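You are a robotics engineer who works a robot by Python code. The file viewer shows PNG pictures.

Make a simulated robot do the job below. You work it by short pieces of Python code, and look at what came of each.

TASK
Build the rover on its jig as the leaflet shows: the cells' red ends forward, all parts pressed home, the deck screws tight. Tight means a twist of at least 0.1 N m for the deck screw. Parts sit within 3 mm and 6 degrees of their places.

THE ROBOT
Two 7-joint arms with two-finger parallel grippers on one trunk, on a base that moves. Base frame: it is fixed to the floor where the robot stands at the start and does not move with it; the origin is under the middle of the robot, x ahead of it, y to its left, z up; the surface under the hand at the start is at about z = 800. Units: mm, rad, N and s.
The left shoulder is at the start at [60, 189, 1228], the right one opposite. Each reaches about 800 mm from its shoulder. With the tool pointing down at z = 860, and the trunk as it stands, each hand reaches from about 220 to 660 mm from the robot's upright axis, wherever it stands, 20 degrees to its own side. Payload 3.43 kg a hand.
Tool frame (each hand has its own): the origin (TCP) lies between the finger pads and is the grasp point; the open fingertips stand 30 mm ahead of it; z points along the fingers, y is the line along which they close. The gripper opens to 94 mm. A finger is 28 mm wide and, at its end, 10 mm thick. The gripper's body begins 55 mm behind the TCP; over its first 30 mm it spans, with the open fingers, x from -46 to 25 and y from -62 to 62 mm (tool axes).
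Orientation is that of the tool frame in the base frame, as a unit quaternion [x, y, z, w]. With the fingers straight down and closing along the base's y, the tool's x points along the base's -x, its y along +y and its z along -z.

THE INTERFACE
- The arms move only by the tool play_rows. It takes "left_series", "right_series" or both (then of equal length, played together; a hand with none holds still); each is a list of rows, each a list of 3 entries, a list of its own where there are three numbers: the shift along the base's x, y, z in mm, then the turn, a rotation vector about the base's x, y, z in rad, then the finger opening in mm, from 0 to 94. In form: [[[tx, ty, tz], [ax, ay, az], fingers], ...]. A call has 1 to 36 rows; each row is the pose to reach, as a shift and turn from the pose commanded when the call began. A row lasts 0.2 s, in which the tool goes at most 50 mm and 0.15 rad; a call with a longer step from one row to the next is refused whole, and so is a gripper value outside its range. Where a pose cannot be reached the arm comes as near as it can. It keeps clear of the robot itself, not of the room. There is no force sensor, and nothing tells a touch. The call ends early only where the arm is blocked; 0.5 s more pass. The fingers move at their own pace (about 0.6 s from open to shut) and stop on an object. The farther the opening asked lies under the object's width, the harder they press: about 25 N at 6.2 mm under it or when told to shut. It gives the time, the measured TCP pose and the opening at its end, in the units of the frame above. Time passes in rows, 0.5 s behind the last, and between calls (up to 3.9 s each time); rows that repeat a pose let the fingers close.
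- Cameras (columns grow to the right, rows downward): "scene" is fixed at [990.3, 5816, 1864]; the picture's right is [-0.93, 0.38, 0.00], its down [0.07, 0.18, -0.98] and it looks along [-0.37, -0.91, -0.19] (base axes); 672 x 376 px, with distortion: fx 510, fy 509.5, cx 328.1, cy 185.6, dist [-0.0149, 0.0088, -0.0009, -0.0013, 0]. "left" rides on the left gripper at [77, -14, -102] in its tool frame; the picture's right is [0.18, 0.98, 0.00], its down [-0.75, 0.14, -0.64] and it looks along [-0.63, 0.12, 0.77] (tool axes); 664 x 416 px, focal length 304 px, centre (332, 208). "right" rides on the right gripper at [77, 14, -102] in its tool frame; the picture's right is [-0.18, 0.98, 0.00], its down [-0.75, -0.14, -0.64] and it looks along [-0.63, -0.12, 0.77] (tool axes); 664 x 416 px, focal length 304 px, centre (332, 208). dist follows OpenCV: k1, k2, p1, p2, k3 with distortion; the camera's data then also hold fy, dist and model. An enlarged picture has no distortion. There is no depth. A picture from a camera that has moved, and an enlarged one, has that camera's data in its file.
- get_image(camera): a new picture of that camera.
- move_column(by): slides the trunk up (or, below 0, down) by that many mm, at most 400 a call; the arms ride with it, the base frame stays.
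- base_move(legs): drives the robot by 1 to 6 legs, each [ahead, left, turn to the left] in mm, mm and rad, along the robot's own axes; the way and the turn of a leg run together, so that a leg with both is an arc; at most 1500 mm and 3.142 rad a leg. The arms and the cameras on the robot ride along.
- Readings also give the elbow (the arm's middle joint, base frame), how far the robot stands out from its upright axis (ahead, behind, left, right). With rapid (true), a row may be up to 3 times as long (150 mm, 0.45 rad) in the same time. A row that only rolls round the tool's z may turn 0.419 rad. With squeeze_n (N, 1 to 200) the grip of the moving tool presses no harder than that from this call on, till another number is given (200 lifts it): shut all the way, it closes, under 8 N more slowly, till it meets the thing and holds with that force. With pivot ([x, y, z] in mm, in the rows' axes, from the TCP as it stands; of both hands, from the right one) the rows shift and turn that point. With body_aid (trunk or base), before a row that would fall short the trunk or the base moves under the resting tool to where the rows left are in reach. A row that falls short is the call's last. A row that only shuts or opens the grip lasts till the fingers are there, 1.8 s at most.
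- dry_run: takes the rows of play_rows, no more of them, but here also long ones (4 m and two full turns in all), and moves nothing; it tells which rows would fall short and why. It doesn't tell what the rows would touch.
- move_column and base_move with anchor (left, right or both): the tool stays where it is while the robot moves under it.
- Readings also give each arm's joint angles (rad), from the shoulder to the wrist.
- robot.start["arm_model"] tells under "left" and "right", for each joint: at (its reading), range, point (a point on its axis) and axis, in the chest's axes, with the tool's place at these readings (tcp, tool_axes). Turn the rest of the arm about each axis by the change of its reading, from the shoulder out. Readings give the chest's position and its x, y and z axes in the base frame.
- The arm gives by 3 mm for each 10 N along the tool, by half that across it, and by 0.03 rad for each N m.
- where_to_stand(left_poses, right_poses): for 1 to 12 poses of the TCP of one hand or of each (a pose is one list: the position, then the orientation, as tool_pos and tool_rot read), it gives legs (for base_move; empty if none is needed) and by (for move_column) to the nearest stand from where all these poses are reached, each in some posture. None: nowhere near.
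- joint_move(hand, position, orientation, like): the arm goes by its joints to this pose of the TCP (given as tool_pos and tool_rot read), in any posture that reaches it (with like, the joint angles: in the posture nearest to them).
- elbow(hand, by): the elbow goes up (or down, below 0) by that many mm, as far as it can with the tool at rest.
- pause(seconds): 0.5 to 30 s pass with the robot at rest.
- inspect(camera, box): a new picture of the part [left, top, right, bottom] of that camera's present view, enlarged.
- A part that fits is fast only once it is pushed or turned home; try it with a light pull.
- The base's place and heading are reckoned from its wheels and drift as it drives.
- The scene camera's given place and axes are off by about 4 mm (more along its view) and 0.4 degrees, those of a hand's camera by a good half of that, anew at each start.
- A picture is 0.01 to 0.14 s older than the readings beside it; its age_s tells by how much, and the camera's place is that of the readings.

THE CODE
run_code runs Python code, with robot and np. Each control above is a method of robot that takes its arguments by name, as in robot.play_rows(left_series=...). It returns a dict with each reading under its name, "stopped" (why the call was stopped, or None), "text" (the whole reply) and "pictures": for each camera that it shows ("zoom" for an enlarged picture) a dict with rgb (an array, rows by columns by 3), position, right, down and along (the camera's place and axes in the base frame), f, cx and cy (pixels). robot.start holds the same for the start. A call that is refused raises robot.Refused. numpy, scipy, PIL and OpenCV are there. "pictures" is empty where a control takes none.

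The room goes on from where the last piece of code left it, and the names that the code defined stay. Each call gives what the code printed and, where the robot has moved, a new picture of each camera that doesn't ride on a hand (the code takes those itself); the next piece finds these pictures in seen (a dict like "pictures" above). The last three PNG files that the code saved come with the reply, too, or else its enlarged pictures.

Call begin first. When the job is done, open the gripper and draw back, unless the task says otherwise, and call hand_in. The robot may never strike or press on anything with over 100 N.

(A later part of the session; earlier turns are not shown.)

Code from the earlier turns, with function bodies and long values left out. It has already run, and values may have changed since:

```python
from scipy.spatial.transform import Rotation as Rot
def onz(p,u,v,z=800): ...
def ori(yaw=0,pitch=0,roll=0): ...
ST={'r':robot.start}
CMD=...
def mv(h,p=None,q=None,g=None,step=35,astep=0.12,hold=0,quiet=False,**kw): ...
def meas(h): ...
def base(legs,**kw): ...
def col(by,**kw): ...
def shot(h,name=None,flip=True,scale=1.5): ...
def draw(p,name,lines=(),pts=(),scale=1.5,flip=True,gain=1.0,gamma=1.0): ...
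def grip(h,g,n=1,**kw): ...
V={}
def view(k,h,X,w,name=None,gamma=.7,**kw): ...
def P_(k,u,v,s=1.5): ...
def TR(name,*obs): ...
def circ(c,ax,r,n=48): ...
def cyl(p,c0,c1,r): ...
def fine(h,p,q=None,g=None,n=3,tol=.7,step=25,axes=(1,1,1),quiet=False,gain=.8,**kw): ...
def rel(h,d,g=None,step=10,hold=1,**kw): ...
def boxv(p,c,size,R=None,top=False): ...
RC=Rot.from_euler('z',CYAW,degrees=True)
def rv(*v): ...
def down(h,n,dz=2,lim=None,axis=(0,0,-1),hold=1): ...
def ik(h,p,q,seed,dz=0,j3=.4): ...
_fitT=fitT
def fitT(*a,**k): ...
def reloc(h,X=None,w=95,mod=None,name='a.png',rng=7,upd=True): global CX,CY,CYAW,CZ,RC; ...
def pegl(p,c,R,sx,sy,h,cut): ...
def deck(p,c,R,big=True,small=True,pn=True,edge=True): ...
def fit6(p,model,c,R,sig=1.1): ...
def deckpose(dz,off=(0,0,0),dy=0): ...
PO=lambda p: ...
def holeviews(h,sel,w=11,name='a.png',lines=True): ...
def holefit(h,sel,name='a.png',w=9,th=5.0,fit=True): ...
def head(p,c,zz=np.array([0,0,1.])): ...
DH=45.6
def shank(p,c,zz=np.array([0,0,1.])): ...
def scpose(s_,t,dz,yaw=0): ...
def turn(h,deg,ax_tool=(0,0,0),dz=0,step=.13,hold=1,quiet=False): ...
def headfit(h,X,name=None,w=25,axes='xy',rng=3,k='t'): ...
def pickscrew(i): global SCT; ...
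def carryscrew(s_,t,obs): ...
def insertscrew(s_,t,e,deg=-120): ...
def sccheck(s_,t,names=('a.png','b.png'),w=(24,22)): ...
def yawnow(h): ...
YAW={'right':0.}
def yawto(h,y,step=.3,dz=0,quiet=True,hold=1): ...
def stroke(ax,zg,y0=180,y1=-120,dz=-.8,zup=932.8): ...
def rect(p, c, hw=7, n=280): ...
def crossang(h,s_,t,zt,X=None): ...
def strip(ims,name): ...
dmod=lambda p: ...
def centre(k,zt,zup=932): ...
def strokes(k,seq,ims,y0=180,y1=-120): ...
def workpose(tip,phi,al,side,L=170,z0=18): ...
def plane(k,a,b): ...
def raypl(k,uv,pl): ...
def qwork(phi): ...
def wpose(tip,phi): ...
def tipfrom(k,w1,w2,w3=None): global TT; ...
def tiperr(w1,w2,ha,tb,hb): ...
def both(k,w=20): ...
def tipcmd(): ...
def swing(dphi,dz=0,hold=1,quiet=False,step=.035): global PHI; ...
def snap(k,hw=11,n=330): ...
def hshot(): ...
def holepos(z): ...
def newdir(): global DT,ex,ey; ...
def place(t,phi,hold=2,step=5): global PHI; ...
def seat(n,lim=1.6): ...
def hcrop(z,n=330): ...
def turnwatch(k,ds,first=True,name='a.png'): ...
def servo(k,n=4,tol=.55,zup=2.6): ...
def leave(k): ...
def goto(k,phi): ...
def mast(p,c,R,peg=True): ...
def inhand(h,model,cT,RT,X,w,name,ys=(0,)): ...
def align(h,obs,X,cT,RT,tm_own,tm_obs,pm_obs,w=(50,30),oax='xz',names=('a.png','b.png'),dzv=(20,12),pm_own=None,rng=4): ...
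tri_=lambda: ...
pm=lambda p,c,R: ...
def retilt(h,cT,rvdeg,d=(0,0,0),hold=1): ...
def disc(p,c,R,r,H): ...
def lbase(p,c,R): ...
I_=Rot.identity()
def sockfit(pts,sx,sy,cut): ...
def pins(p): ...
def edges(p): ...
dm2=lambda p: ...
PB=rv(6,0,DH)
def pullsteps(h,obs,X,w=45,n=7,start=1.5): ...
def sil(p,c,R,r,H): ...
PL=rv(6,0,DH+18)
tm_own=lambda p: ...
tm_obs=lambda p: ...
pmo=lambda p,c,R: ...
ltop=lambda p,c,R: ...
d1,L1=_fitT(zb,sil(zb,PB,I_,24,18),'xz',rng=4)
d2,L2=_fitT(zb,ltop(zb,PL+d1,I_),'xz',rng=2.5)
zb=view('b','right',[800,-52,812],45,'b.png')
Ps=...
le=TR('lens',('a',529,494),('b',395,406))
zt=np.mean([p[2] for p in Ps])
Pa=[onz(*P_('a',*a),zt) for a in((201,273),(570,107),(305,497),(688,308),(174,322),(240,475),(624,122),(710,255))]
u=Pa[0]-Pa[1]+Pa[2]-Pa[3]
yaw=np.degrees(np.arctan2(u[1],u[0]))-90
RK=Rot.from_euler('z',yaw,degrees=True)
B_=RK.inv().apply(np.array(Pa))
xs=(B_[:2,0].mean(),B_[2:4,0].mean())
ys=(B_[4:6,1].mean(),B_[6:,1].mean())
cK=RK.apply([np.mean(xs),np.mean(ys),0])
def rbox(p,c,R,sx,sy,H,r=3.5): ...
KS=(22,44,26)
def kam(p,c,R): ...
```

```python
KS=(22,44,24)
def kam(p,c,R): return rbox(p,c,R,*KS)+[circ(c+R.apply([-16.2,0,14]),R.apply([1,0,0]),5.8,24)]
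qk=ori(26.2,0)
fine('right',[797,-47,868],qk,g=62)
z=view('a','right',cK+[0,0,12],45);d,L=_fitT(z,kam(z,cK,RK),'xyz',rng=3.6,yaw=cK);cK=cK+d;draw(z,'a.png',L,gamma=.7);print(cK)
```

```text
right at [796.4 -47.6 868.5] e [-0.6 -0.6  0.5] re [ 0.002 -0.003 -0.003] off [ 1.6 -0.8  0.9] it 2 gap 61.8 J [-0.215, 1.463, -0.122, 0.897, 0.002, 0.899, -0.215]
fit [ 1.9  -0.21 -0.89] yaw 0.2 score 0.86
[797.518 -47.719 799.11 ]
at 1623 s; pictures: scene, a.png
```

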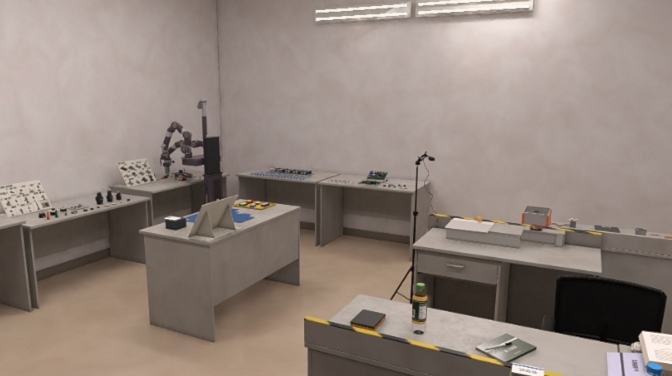

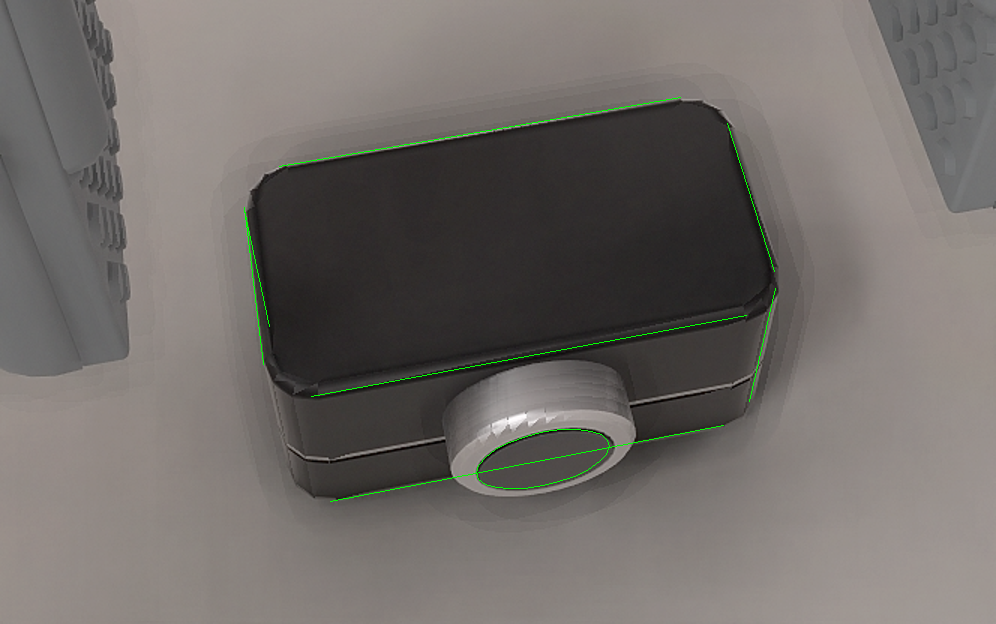

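```python
fine('right',np.r_[cK[:2],834],ori(26.4,0),g=58,step=10)
grip('right',47,2,quiet=True);grip('right',0,1,quiet=True);grip('right',0,2)
P,Q=meas('right');cT=Q.inv().apply(cK-P);RT=Q.inv()*Rot.from_euler('z',26.4,degrees=True)
rel('right',[0,0,20],step=7,hold=0,quiet=True);mv('right',[740,-55,930],quiet=True);mv('right',[660,-70,1025],ori(0,0),hold=1)
z,cT,RT=inhand('right',kam,cT,RT,CMD['right'][0]-[0,0,20],50,'a.png')
base([[-185,0,0]])
mv('right',[470,-50,1000],ori(0,0,36),hold=2)
P,Q=meas('right');X=P+Q.apply(cT)
mv('left',[430,260,990],ori(-90,30),quiet=True)
mv('left',[450,235,955],ori(-90,42),hold=2)
zb=view('b','left',X,40,'b.png',gamma=.45)
```

```text
right at [797.  -47.5 833.5] e [-0.5  0.2 -0.5] re [-0.001  0.004  0.003] off [ 0.6 -0.4  0.7] it 1 gap 57.7 J [-0.216, 1.569, -0.124, 0.794, 0.0, 0.902, -0.22]
right pos [795.8 -47.3 833.9] err [-2.4  0.9 -0.8] rerr [-0.001 -0.003  0.003] gap 43.4 J [-0.216, 1.564, -0.12, 0.803, 0.0, 0.894, -0.22] t 1626.9
right pos [ 658.3  -67.4 1022.4] err [-1.7  2.6 -2.6] rerr [-0.001 -0.007 -0.   ] gap 43.4 J [-0.244, 0.628, 0.073, 1.787, -0.003, 0.644, 0.272] t 1630.6
inhand 0.83 [-0.9 -0.4 35.1] world rot [0.3 0.4 0.1]
None [] W pos [5.586 1.333 0.   ] head 1.975827035377149 [512.0, 253.0, 353.0, 268.0]
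right pos [468.8 -50.7 997.8] err [-1.2 -0.7 -2.2] rerr [-0.001 -0.003 -0.007] gap 43.4 J [-0.003, 0.656, 0.253, 1.77, 1.047, 0.744, -0.859] t 1634.4
STOPPED None ['left hand out of reach, approached as far as the arm can: row 2 (row 2: joint 6 at its end (1 is at the shoulder); short by 4.0 mm and 0.017 rad)']
left pos [448.9 238.  957.1] err [-1.1  3.   2.1] rerr [ 0.018 -0.     0.   ] gap 93.8 J [0.403, 0.848, 0.298, 1.553, 0.806, 0.965, -2.651] t 1637.7
at 1638 s; pictures: scene, a.png, b.png
```

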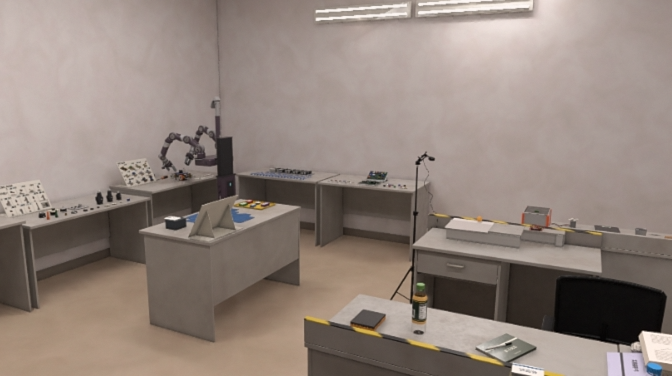

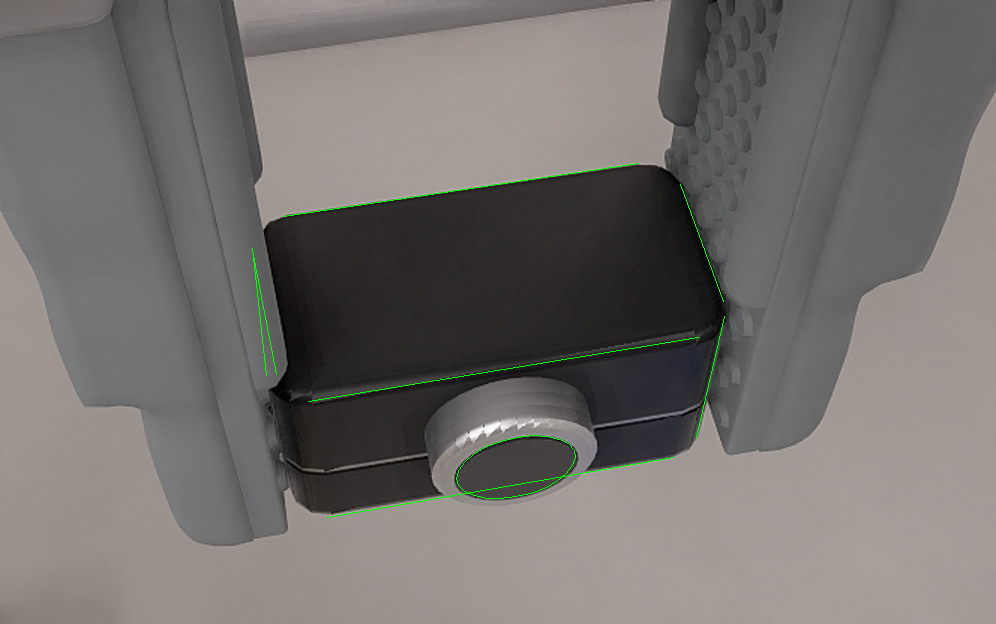

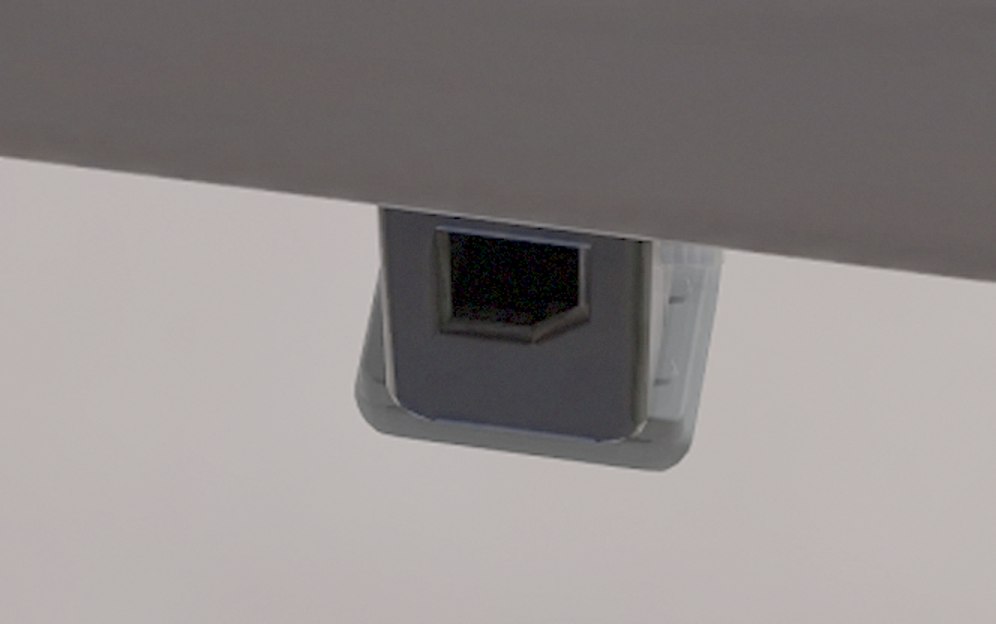

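```python
mv('left',[415,240,968],ori(-90,32),hold=0,quiet=True)
mv('right',[440,0,1020],ori(-1.5,0),quiet=True)
PK=rv(-48,0,DH)
fine('right',PK+[0,0,50+35+28],ori(-1.5,0),step=20)
mm=lambda p:mast(p,rv(-48,0,DH+.3),RC)+tri_()+edges(p)[1:]
reloc('right',PK+[0,0,45],70,mm,name='a.png',rng=9)
PK=rv(-48,0,DH);zb=view('b','left',PK+[0,0,62],40,'b.png')
```

```text
right at [ 407.    77.7 1002.8] e [-0.7 -0.1  2.6] re [-0.003 -0.003 -0.001] off [0.4 1.1 2.3] it 2 gap 43.4 J [-0.635, 0.67, 0.168, 1.695, -0.009, 0.606, 0.7]
fit [2.4 0.1 0. ] yaw 0.0 score 0.54
fit [0.02 0.33 0.  ] yaw 0.53 score 0.56
458.03434092376307 76.51615590573286 -1.5199999999999998
at 1644 s; pictures: scene, a.png, b.png
```

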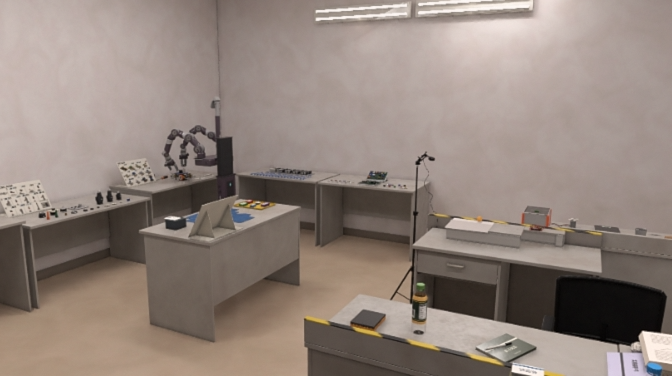

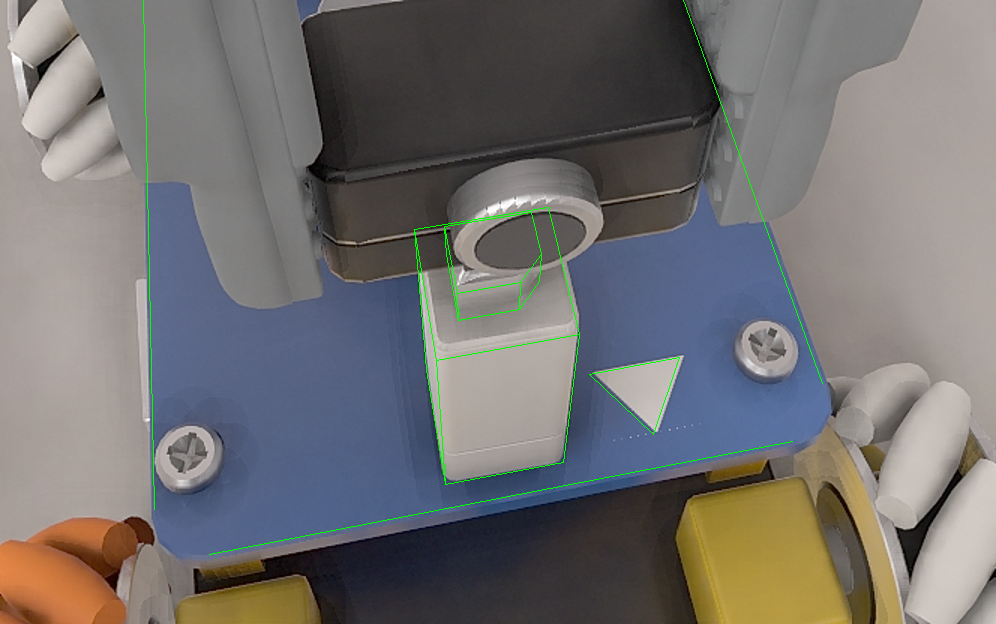

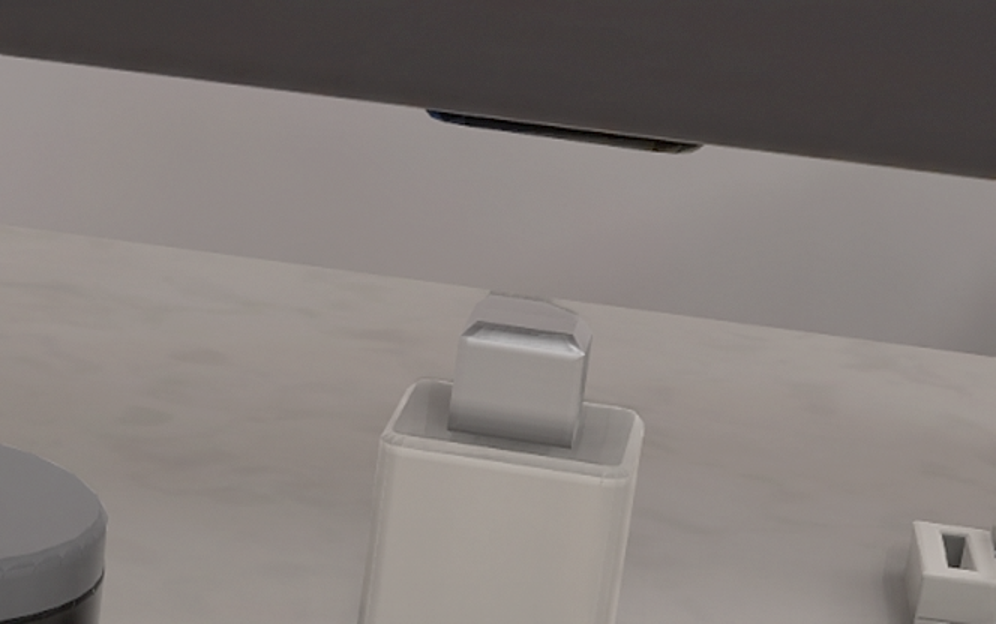

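```python
PM=rv(-48,0,DH+50.3)
z=V['r'];d,L=_fitT(z,mast(z,rv(-48,0,DH+.3),RC)+tri_(),'xyz',rng=3);print(d);PM=PM+d;PK=PM-[0,0,50.3]
mv('right',CMD['right'][0]+[PM[0]-407-.9,PM[1]-77.7+.4,0]+[0,0,PM[2]+35+14-1002.8],step=8,hold=2,quiet=True)
tm_own=lambda p:[l for l in mast(p,PK+[0,0,.3],RC,False) if l[:,0].mean()<PK[0]-5]+[l+(PK-rv(-48,0,DH)) for l in tri_()]
tm_obs=lambda p:pegl(p,PM,RC,10,12,8,3.5)[1:]+[l for l in boxv(p,PM-[0,0,8.4],[19.7,19.7,16],RC) if l[:,2].max()>PM[2]-4]
def pmo(p,c,R):
    f=lambda *v:c+R.apply(np.array(v,float));L=rbox(p,c,R,22,44,6.5);return L[-2:]+[np.array([f(-7.5,22,.6),f(7.5,22,.6)])]
for i in range(3):
    e=align('right','left',PM,cT,RT,tm_own,tm_obs,pmo,w=(70,32),pm_own=kam,dzv=(0,8),rng=3)
    if np.abs(e[:2]).max()<.6:break
    rel('right',[-.8*e[0],-.8*e[1],(12-e[2])*.8],hold=2,quiet=True)
```

```text
fit [ 1.2  -0.67 -2.39] yaw 0.0 score 0.57
[ 1.204 -0.67  -2.39 ]
own [ 0.9 -0.6 13.2] obs [-1.1 -0.6 11.9] rot [-0.1  0.7 -0. ]
FUSED [-0.09 -0.45 12.49]
at 1646 s; pictures: scene, a.png, b.png
```

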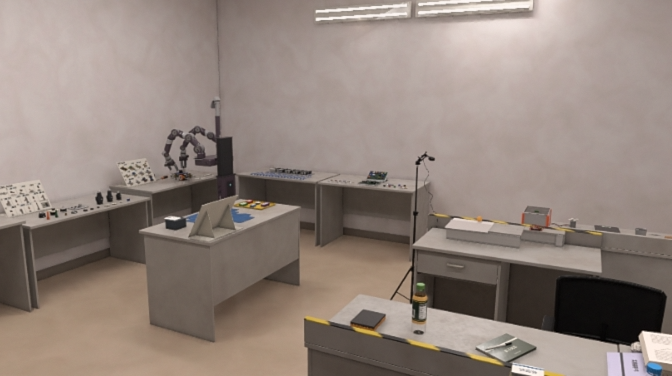

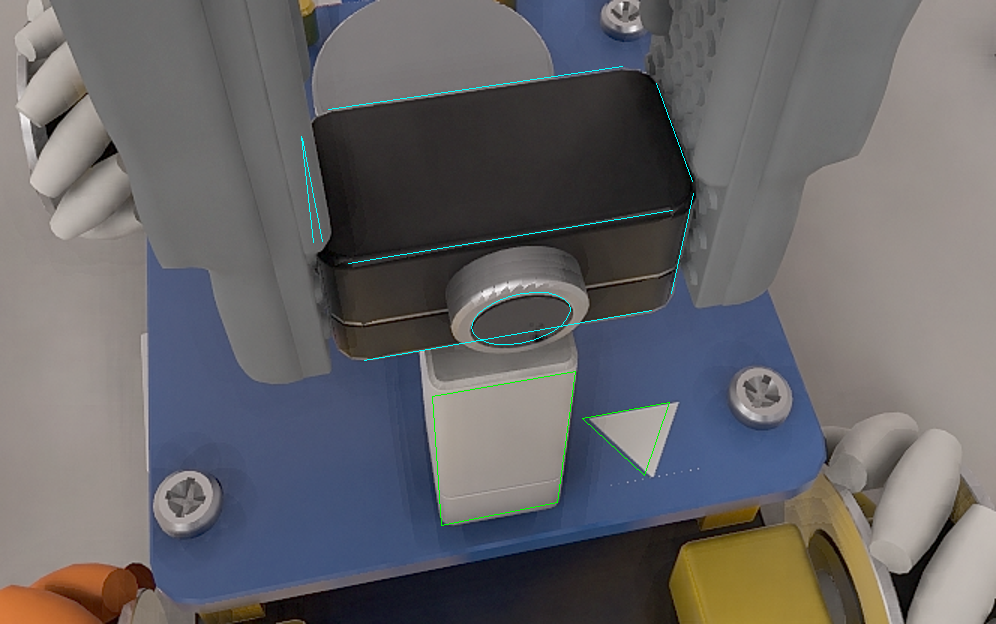

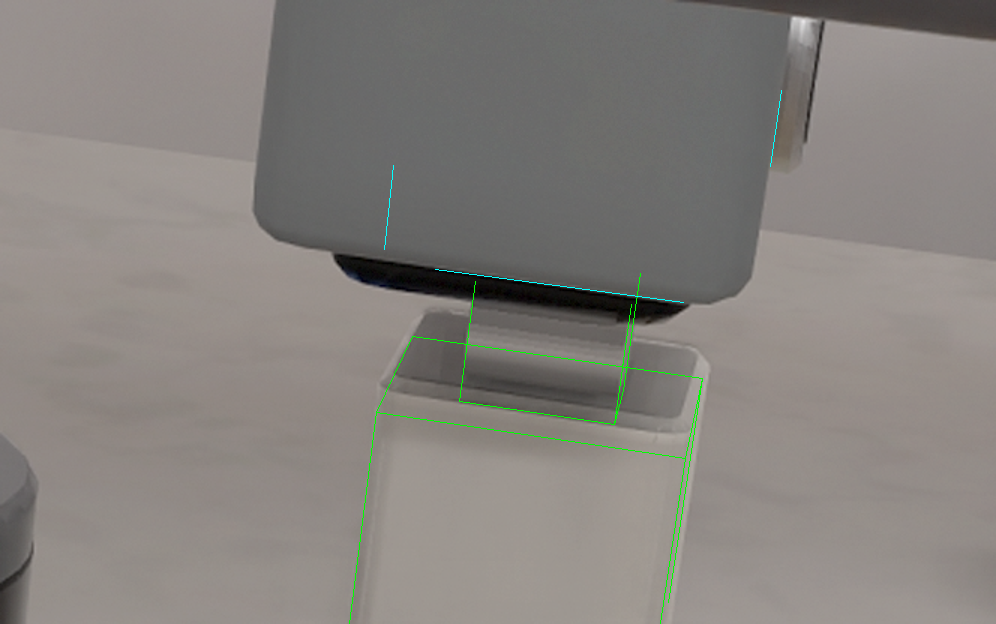

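```python
def pmo(p,c,R):
    f=lambda *v:c+R.apply(np.array(v,float));A=np.radians(np.linspace(0,90,5))
    return [np.array([f(7.5+3.5*np.cos(a),18.5+3.5*np.sin(a),.4) for a in A]+[f(-7.5-3.5*np.sin(a),18.5+3.5*np.cos(a),.4) for a in A])]
zb=V['b'];pl_=lambda y:(np.array([0,y,0.]),np.array([0,1.,0]))
mn=raypl('b',(536,413),pl_(PM[1]+10));pn=raypl('b',(511,304),pl_(PM[1]+21));print(mn.round(1),pn.round(1),(pn-mn).round(1))
rel('right',[-(pn-mn)[0]*.9-.2,.3,1],hold=2,quiet=True)
za=view('a','right',PM,45,'a.png');zb=view('b','left',PM+[0,0,8],25,'b.png')
```

```text
[407.5  87.1 939.7] [409.5  98.1 949.3] [ 2.1 11.   9.6]
at 1646 s; pictures: scene, a.png, b.png
```

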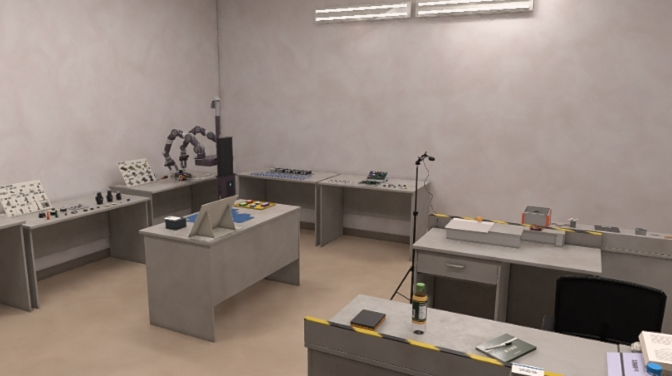

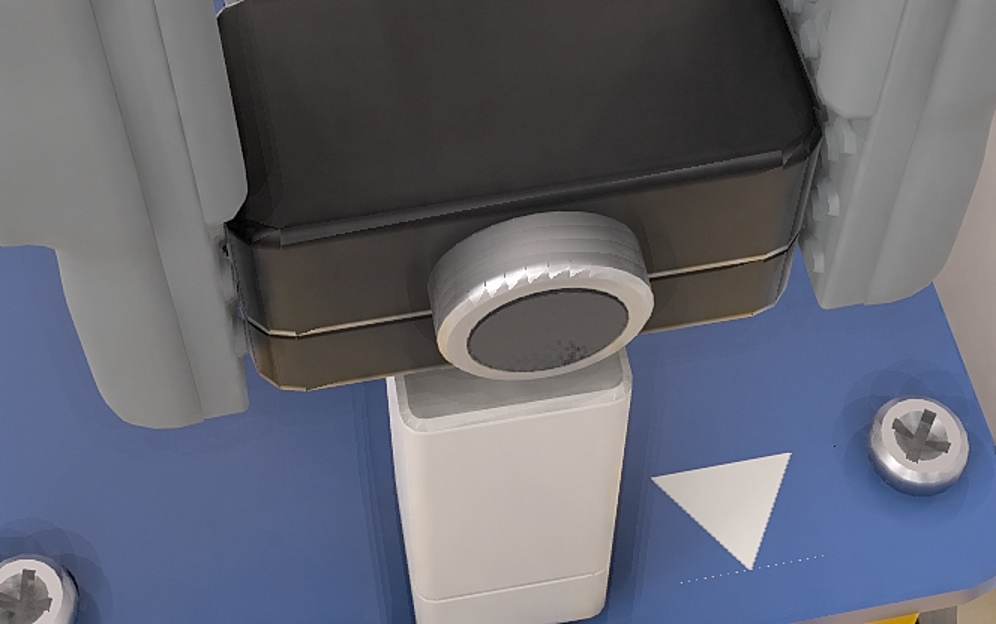

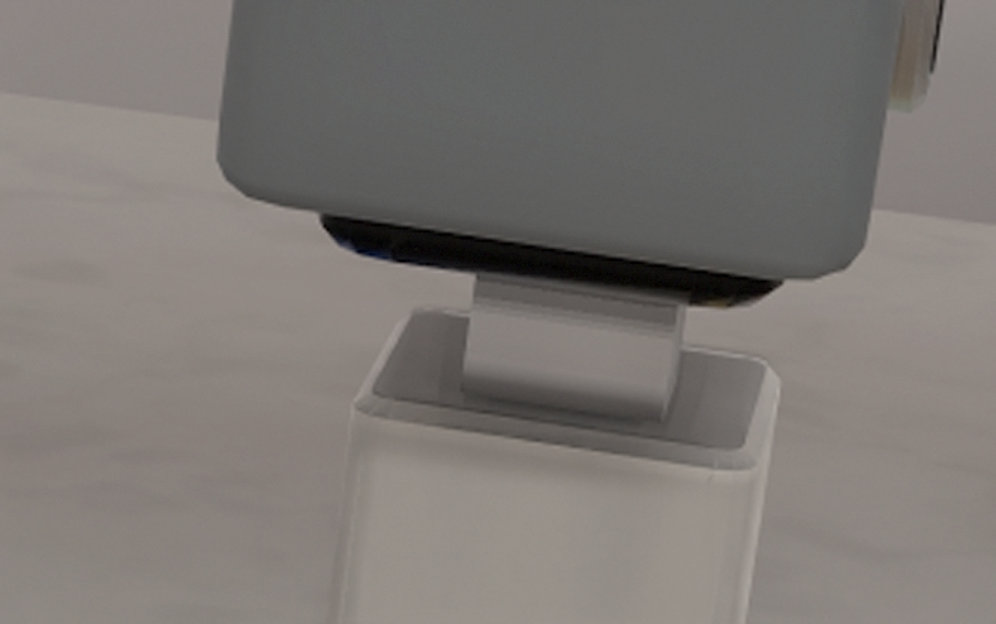

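```python
mn=raypl('b',(561,430),pl_(PM[1]+10));pn=raypl('b',(558,284),pl_(PM[1]+21));db=RC.inv().apply(pn-mn);print(db.round(1))
px=lambda x:(np.array([x,0,0.]),np.array([1.,0,0]))
mf=raypl('a',(522,410),px(PM[0]-9.7));pf=raypl('a',(528,353),px(PM[0]-10.5+db[0]));da=RC.inv().apply(pf-mf);print(da.round(1))
e=np.array([db[0],da[1]])
if np.abs(e).max()<1.5:
    rel('right',[-.7*e[0],-.7*e[1],0],hold=1,quiet=True);down('right',12,2,lim=8)
    zb=view('b','left',PM+[0,0,0],25,'b.png');za=view('a','right',PM,45,'a.png')
```

```text
[ 0.5 11.  10. ]
[-0.3 -0.3 11.1]
 cmd [409.   79.2 982.8] at [409.2  79.1 982.5] err [ 0.2 -0.1 -0.3] lag -0.3 rerr [-0.003 -0.003 -0.001] gap 43.4
 cmd [409.   79.2 980.8] at [408.8  77.4 979.8] err [-0.2 -1.9 -1. ] lag -1.0 rerr [-0.004 -0.002 -0.003] gap 43.4
 cmd [409.   79.2 978.8] at [409.1  78.2 977.3] err [ 0.1 -1.1 -1.5] lag -1.5 rerr [-0.005 -0.004 -0.001] gap 43.4
 cmd [409.   79.2 976.8] at [408.   78.3 975.9] err [-1.  -0.9 -0.9] lag -0.9 rerr [-0.006 -0.002 -0.003] gap 43.4
 cmd [409.   79.2 974.8] at [407.7  78.8 975.2] err [-1.3 -0.4  0.4] lag 0.4 rerr [-0.004 -0.002 -0.003] gap 43.4
 cmd [409.   79.2 972.8] at [407.7  78.8 975.2] err [-1.3 -0.4  2.4] lag 2.4 rerr [-0.004 -0.002 -0.003] gap 43.4
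 cmd [409.   79.2 970.8] at [407.6  78.9 975.2] err [-1.4 -0.3  4.4] lag 4.4 rerr [-0.004 -0.002 -0.003] gap 43.4
 cmd [409.   79.2 968.8] at [407.6  78.9 975.2] err [-1.4 -0.3  6.4] lag 6.4 rerr [-0.004 -0.002 -0.003] gap 43.4
 cmd [409.   79.2 966.8] at [407.6  78.9 975.2] err [-1.4 -0.3  8.4] lag 8.4 rerr [-0.004 -0.002 -0.003] gap 43.4
at 1652 s; pictures: scene, b.png, a.png
```

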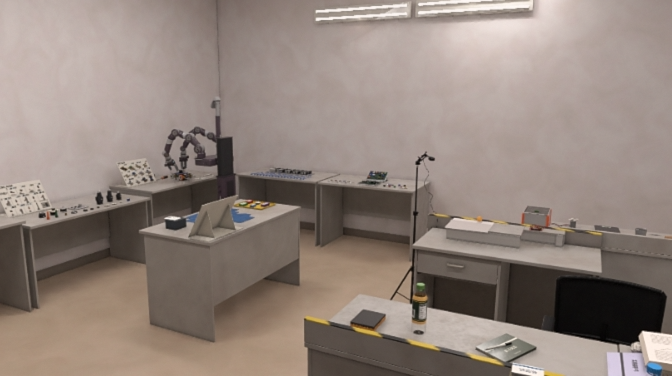

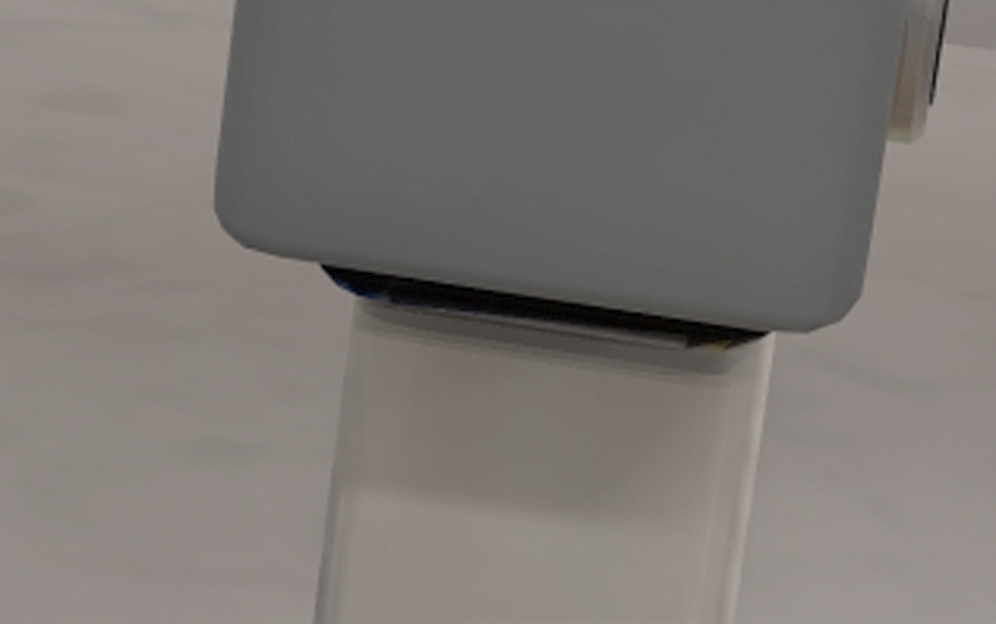

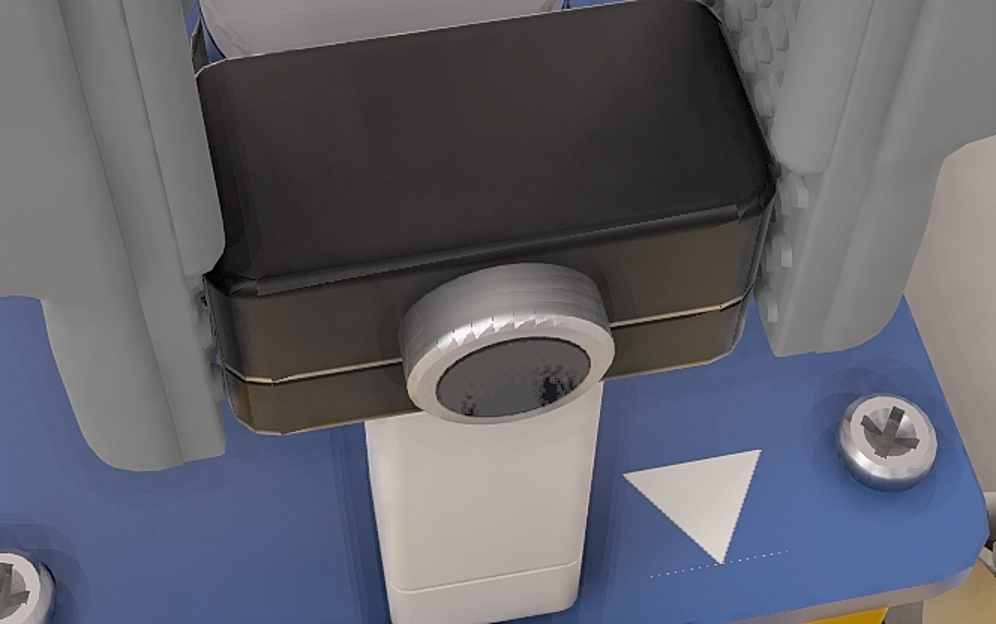

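```python
down('right',1,2.5,hold=2)
z0=pullsteps('right','left',PK+[0,0,28],w=65,n=4)
rel('right',[0,0,z0-8.5-CMD['right'][0][2]],step=3,hold=2);rel('right',[0,0,7.5],step=3,hold=1,quiet=True)
grip('right',54,3,quiet=True)
rel('right',[0,0,45],step=10,hold=0,quiet=True)
mv('right',[470,-60,1030],ori(0,0),g=60,quiet=True)
zb=view('b','left',PK+[20,0,35],75,'b.png',gamma=.6)
```

```text
cmd [409.   79.2 964.3] at [407.6  78.8 975.1] err [-1.5 -0.4 10.8] lag 10.8 rerr [-0.002 -0.005 -0.001] gap 43.4
 pull -0.5 moved 0.0
 pull 0.5 moved 0.0
 pull 1.5 moved 0.0
 pull 2.5 moved 0.0
right pos [407.5  78.9 975.1] err [-1.5 -0.3  8.5] rerr [-0.005 -0.004 -0.003] gap 43.4 J [-0.634, 0.733, 0.192, 1.658, -0.01, 0.555, 0.7] t 1657.4
at 1662 s; pictures: scene, a.png, b.png
```

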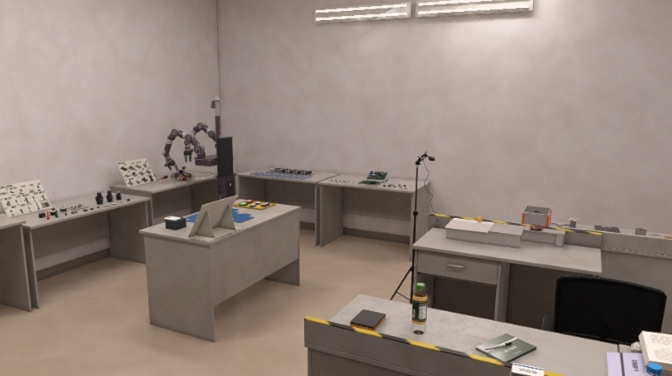

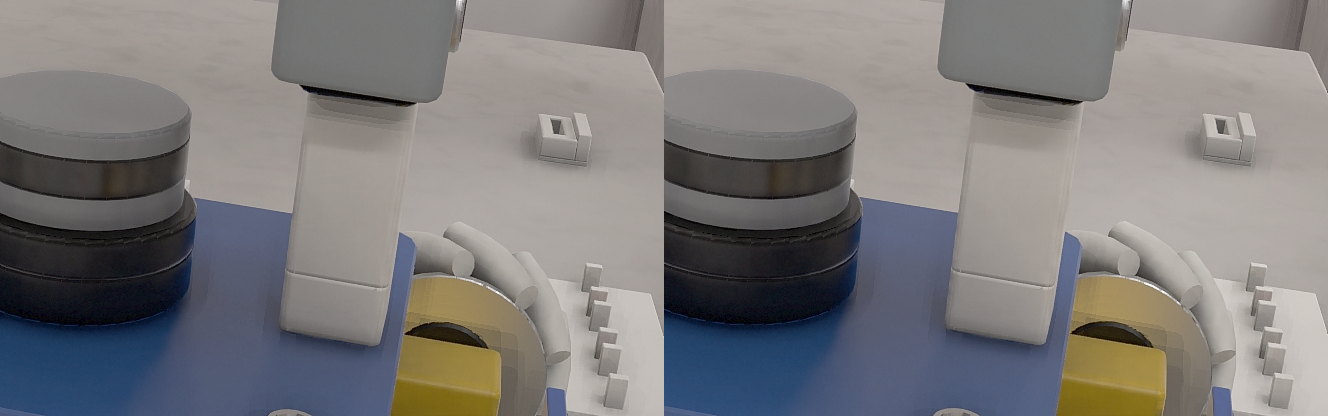

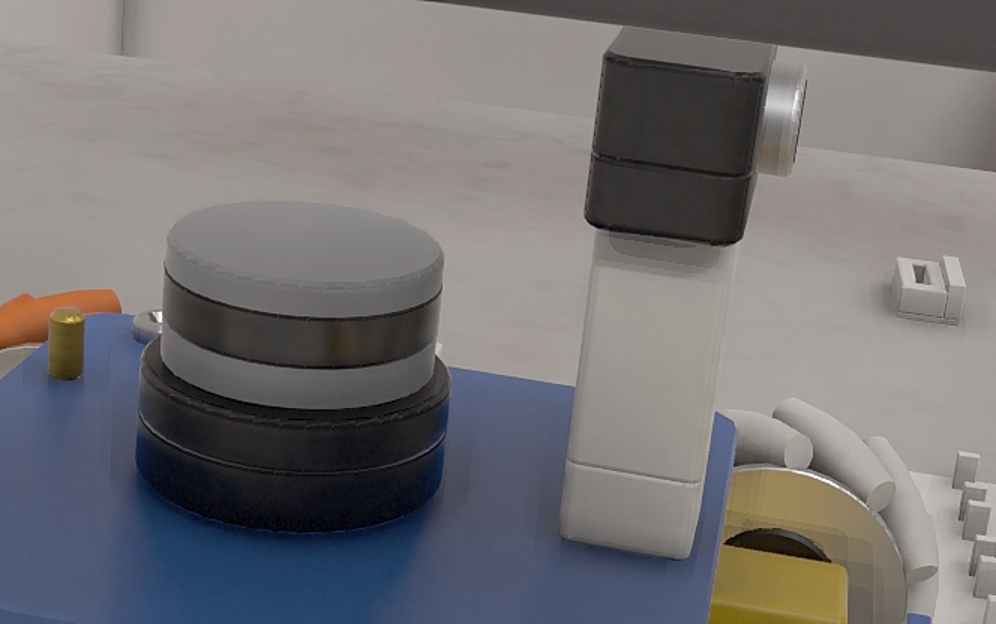

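```python
mv('left',[400,260,1020],ori(-70,25),quiet=True)
mv('left',[320,260,1020],ori(-45,20),quiet=True)
print(ST['r']['chest position'])
base([[185,0,0]])
YAW['right']=0
mv('right',[640,40,1000],ori(90,0),g=94,quiet=True)
mv('right',[625,70,960],ori(170,10),quiet=True)
mv('right',[610,75,890],ori(175,28),hold=2)
pa=shot('right','b.png')
za=view('a','right',rv(72,0,12),42,'a.png',gamma=.55)
```

```text
[5.4, -1.7, 1205.5]
None [] W pos [194.331   9.123   0.   ] head 2.0331228148902314 [514.0, 247.0, 345.0, 269.0]
STOPPED None ['right hand out of reach, approached as far as the arm can: row 3 (row 3: joint 6 at its end (1 is at the shoulder); short by 23.0 mm and 0.105 rad)']
right pos [613.   73.2 911.3] err [ 3.  -1.8 21.3] rerr [-0.014 -0.097 -0.03 ] gap 94.2 J [-0.48, 1.124, 0.093, 1.292, 0.269, 0.972, -2.702] t 1674.0
at 1674 s; pictures: scene, b.png, a.png
```

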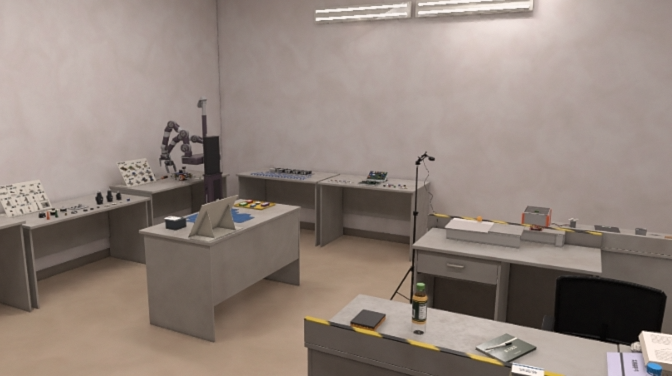

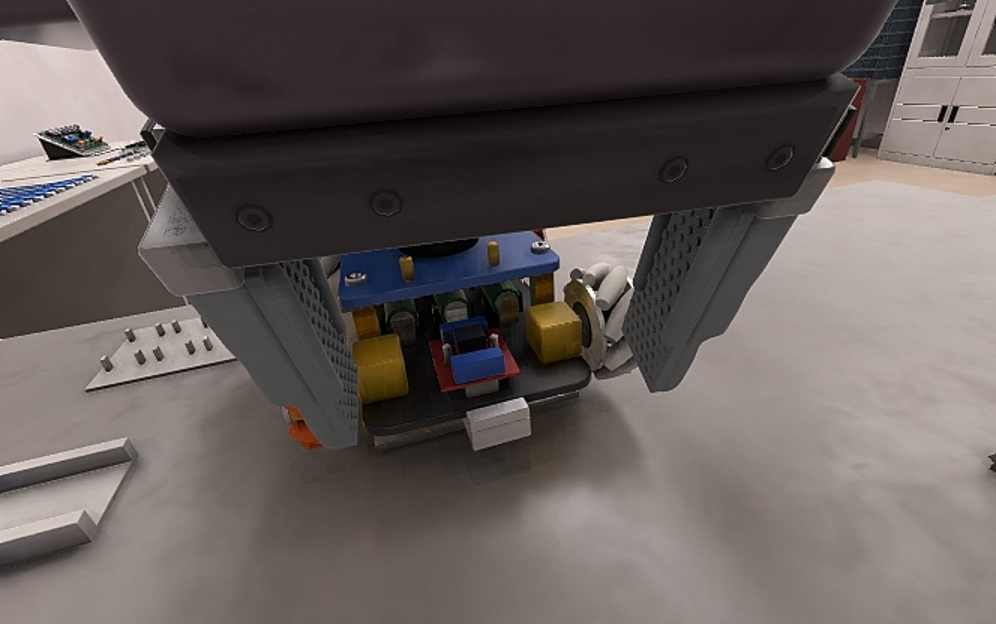

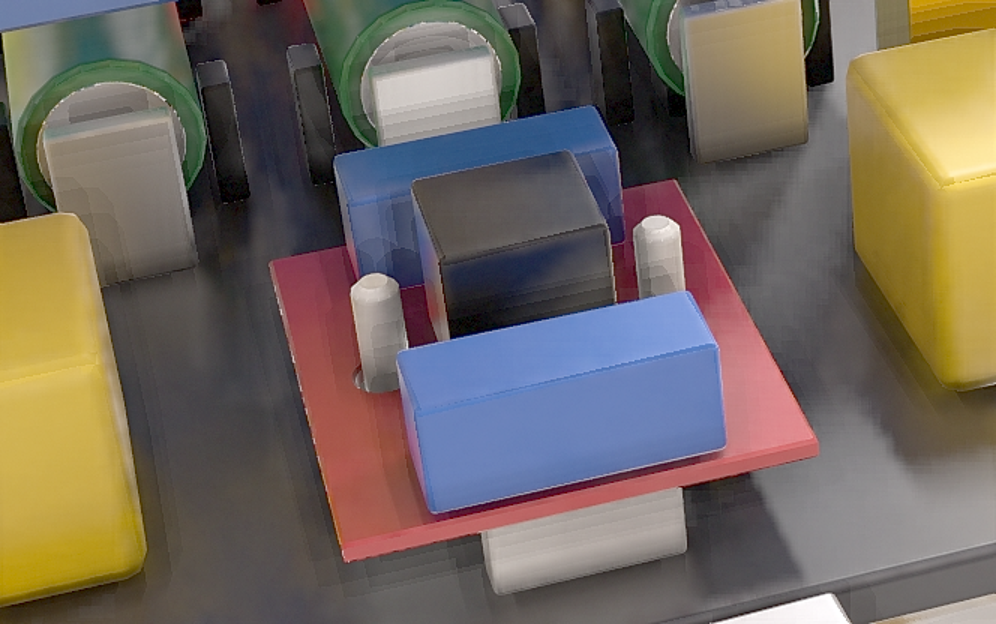

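```python
mv('right',[640,50,985],ori(120,5),quiet=True)
mv('right',[690,90,960],ori(45,20),hold=2)
V['c']=shot('right','c.png')
za=view('a','right',[808,205,830],75,'a.png')
zb=view('b','left',[808,205,830],75,'b.png')
```

```text
right pos [689.8  88.6 960.3] err [-0.2 -1.4  0.3] rerr [-0.004  0.001  0.002] gap 94.2 J [-0.487, 0.836, 0.169, 1.611, 0.452, 0.206, -0.696] t 1679.4
at 1679 s; pictures: scene, c.png, a.png, b.png
```

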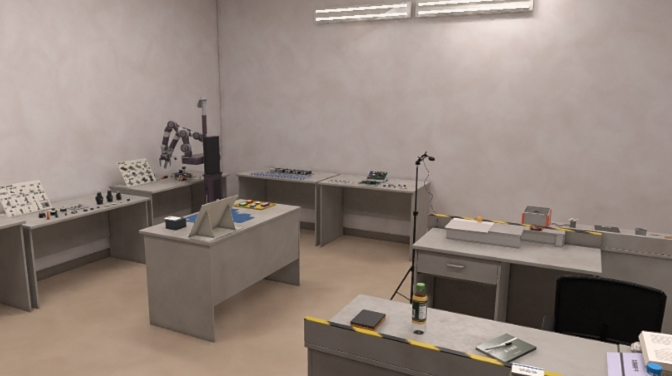

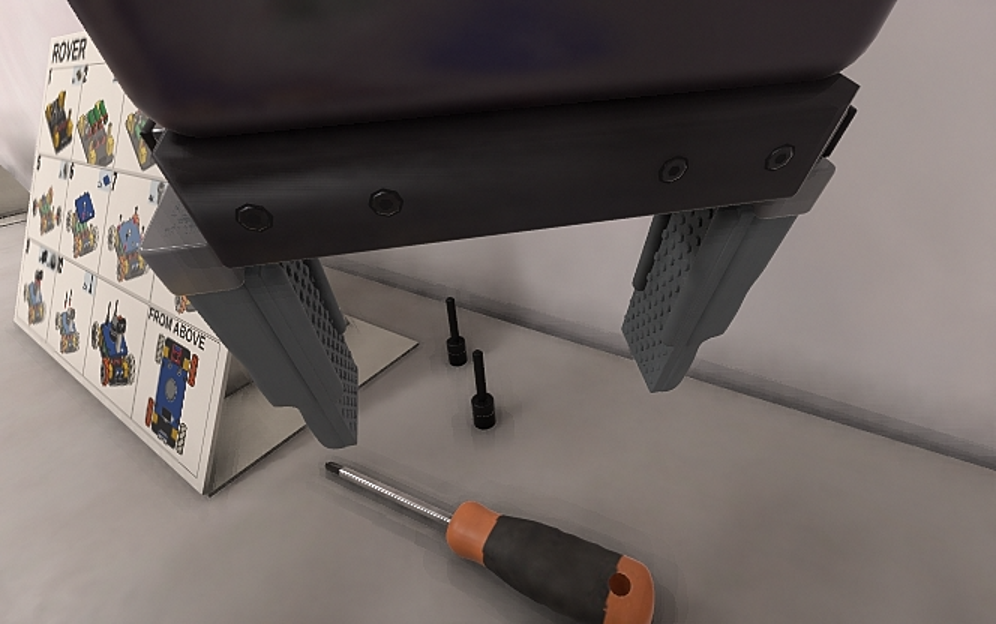

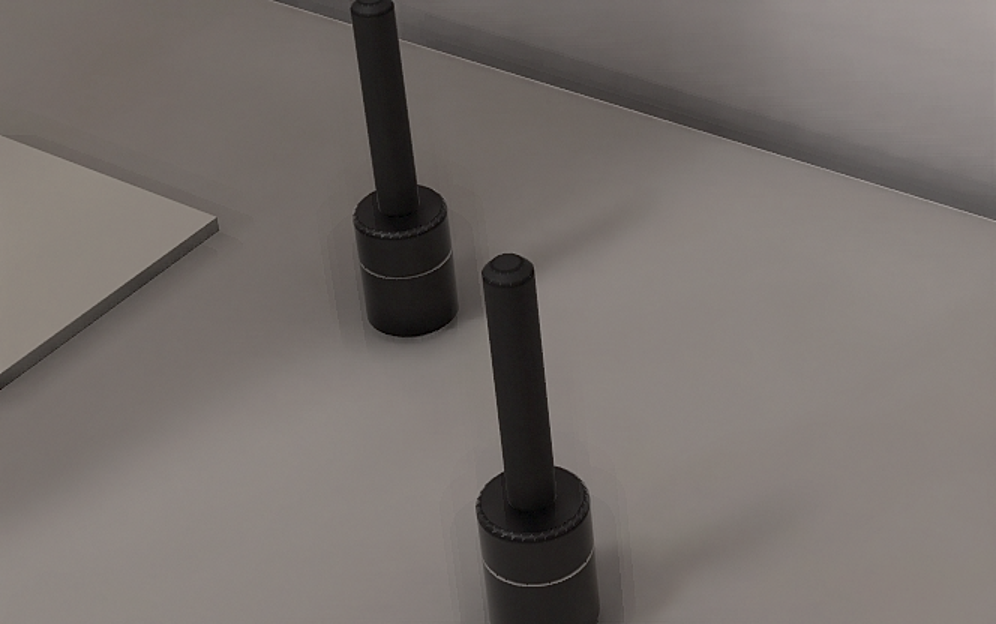

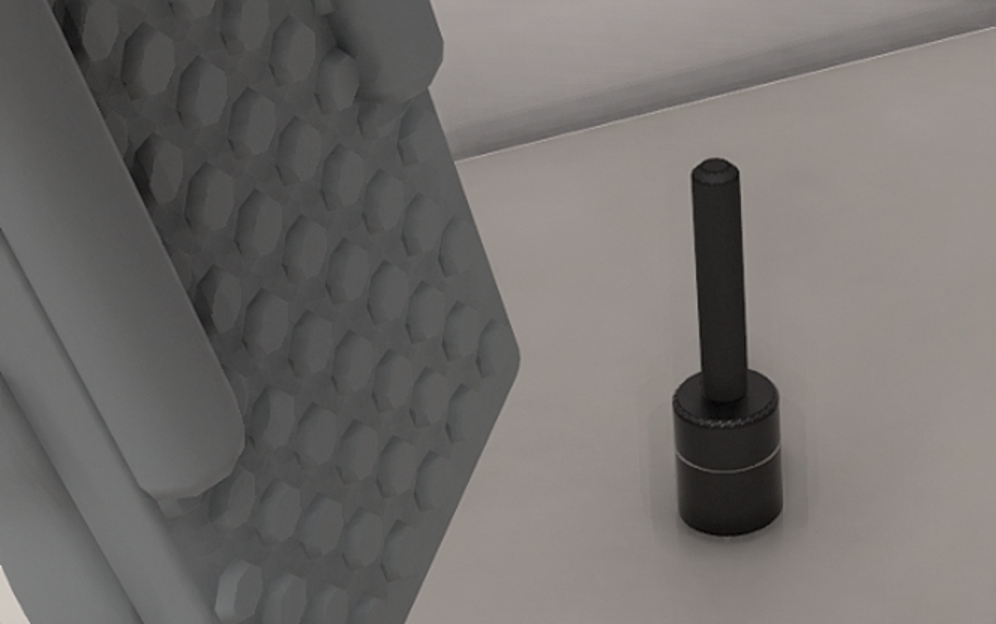

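```python
t1=TR('top1',('a',507,263),('b',714,165));s1=TR('shoulder1',('a',533,502),('b',725,395))
print('dia',np.linalg.norm(onz(*P_('a',476,510),s1[2])-onz(*P_('a',591,496),s1[2])).round(1),np.linalg.norm(onz(*P_('a',482,277),t1[2]-1)-onz(*P_('a',535,270),t1[2]-1)).round(1))
s2=onz(*P_('a',400,210),s1[2]);print('ant2',s2.round(1))
print('stand',onz(*P_('a',218,230),800).round(0),onz(*P_('c',207,495),800).round(0),'table back edge',onz(*P_('a',600,100),800).round(0),onz(*P_('a',990,219),800).round(0))
for h,seed in(('right',[-.4,.9,.3,1.2,.5,.4,-.7]),('left',[0,.9,.3,1.2,0,.4,0])):
  for A in(s1,s2):
    for by in(0,250):
      out=[]
      for yw,pt in((0,0),(30,15),(30,25),(45,25),(30,35)):
        q=ori(yw,pt);p=np.r_[A[:2],815]-q.apply([0,0,18])
        J,e,er=ik(h,p-[0,by,0],q,seed,-40);out.append('%d/%d:'%(yw,pt)+('--' if e>1 or er>.01 else 'J4 %.1f J6 %.2f'%(J[3],J[5])))
      print(h,A[:2].round(0),by,' | '.join(out))
```

```text
top1 [782.2 180.1 863.2] [0.62, 0.62]
shoulder1 [782.2 180.  822.8] [0.53, 0.53]
dia 16.1 6.9
ant2 [829.9 243.4 822.8]
stand [833. 293. 800.] [641. 294. 800.] table back edge [905. 257. 800.] [906. 172. 800.]
right [782. 180.] 0 0/0:-- | 30/15:J4 0.3 J6 0.90 | 30/25:J4 0.6 J6 0.45 | 45/25:J4 0.5 J6 0.48 | 30/35:J4 0.8 J6 -0.09
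right [782. 180.] 250 0/0:J4 0.7 J6 0.85 | 30/15:J4 1.1 J6 0.36 | 30/25:J4 1.3 J6 0.17 | 45/25:J4 1.2 J6 0.32 | 30/35:J4 1.4 J6 0.35
right [830. 243.] 0 0/0:-- | 30/15:-- | 30/25:-- | 45/25:-- | 30/35:--
right [830. 243.] 250 0/0:-- | 30/15:J4 0.6 J6 0.64 | 30/25:J4 0.9 J6 0.29 | 45/25:J4 0.8 J6 0.44 | 30/35:J4 1.1 J6 0.18
left [782. 180.] 0 0/0:J4 0.7 J6 0.86 | 30/15:J4 1.1 J6 0.44 | 30/25:J4 1.2 J6 0.31 | 45/25:J4 1.1 J6 0.47 | 30/35:J4 1.3 J6 0.40
left [782. 180.] 250 0/0:-- | 30/15:J4 0.5 J6 0.96 | 30/25:J4 0.4 J6 0.87 | 45/25:-- | 30/35:J4 0.5 J6 0.84
left [830. 243.] 0 0/0:-- | 30/15:J4 0.7 J6 0.63 | 30/25:J4 0.9 J6 0.37 | 45/25:J4 0.8 J6 0.55 | 30/35:J4 1.1 J6 -0.32
left [830. 243.] 250 0/0:-- | 30/15:-- | 30/25:J4 0.3 J6 0.88 | 45/25:-- | 30/35:J4 0.4 J6 0.79
at 1679 s; pictures: none, as the robot has not moved
```

```python
def ant(p,c,R):
    zz=R.apply([0,0,1]);return sil(p,c,R,8,22)+cyl(p,c+zz*24,c+zz*60.5,3.5)[2:]+[l for l in [circ(c+zz*60.6,zz,3.4,16)[i:i+2] for i in range(16)] if (l.mean(0)-c-zz*60.6)@(p['position']-c)<0]
mv('right',[640,-70,960],ori(55,24),hold=0,quiet=True)
col(-30)
qa=ori(20,15);cA=np.r_[s1[:2],800.5]
def apose(c,q,up=0): return c+[0,0,16+up]-q.apply([0,0,20])
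mv('left',[600,190,1010],ori(0,10),g=40,quiet=True)
mv('left',apose(cA,qa,110),qa,quiet=True)
fine('left',apose(cA,qa,62),qa,step=20)
z=view('a','left',cA+[0,0,35],50);d,L=_fitT(z,ant(z,cA,I_),'xy',rng=6);cA=cA+d;draw(z,'a.png',L,gamma=.6)
```

```text
None [] [135.5, -140.1, 1180.2] [-751.0, 239.0]
left at [777.8 178.7 898.5] e [0.4 0.5 0.7] re [-0.001  0.003 -0.006] off [1.2 0.3 0.8] it 1 gap 40.5 J [-0.115, 1.192, -0.222, 1.571, -0.293, 0.377, 0.691]
fit [-0.59  0.6   0.  ] yaw 0.0 score 0.9
at 1688 s; pictures: scene, a.png
```

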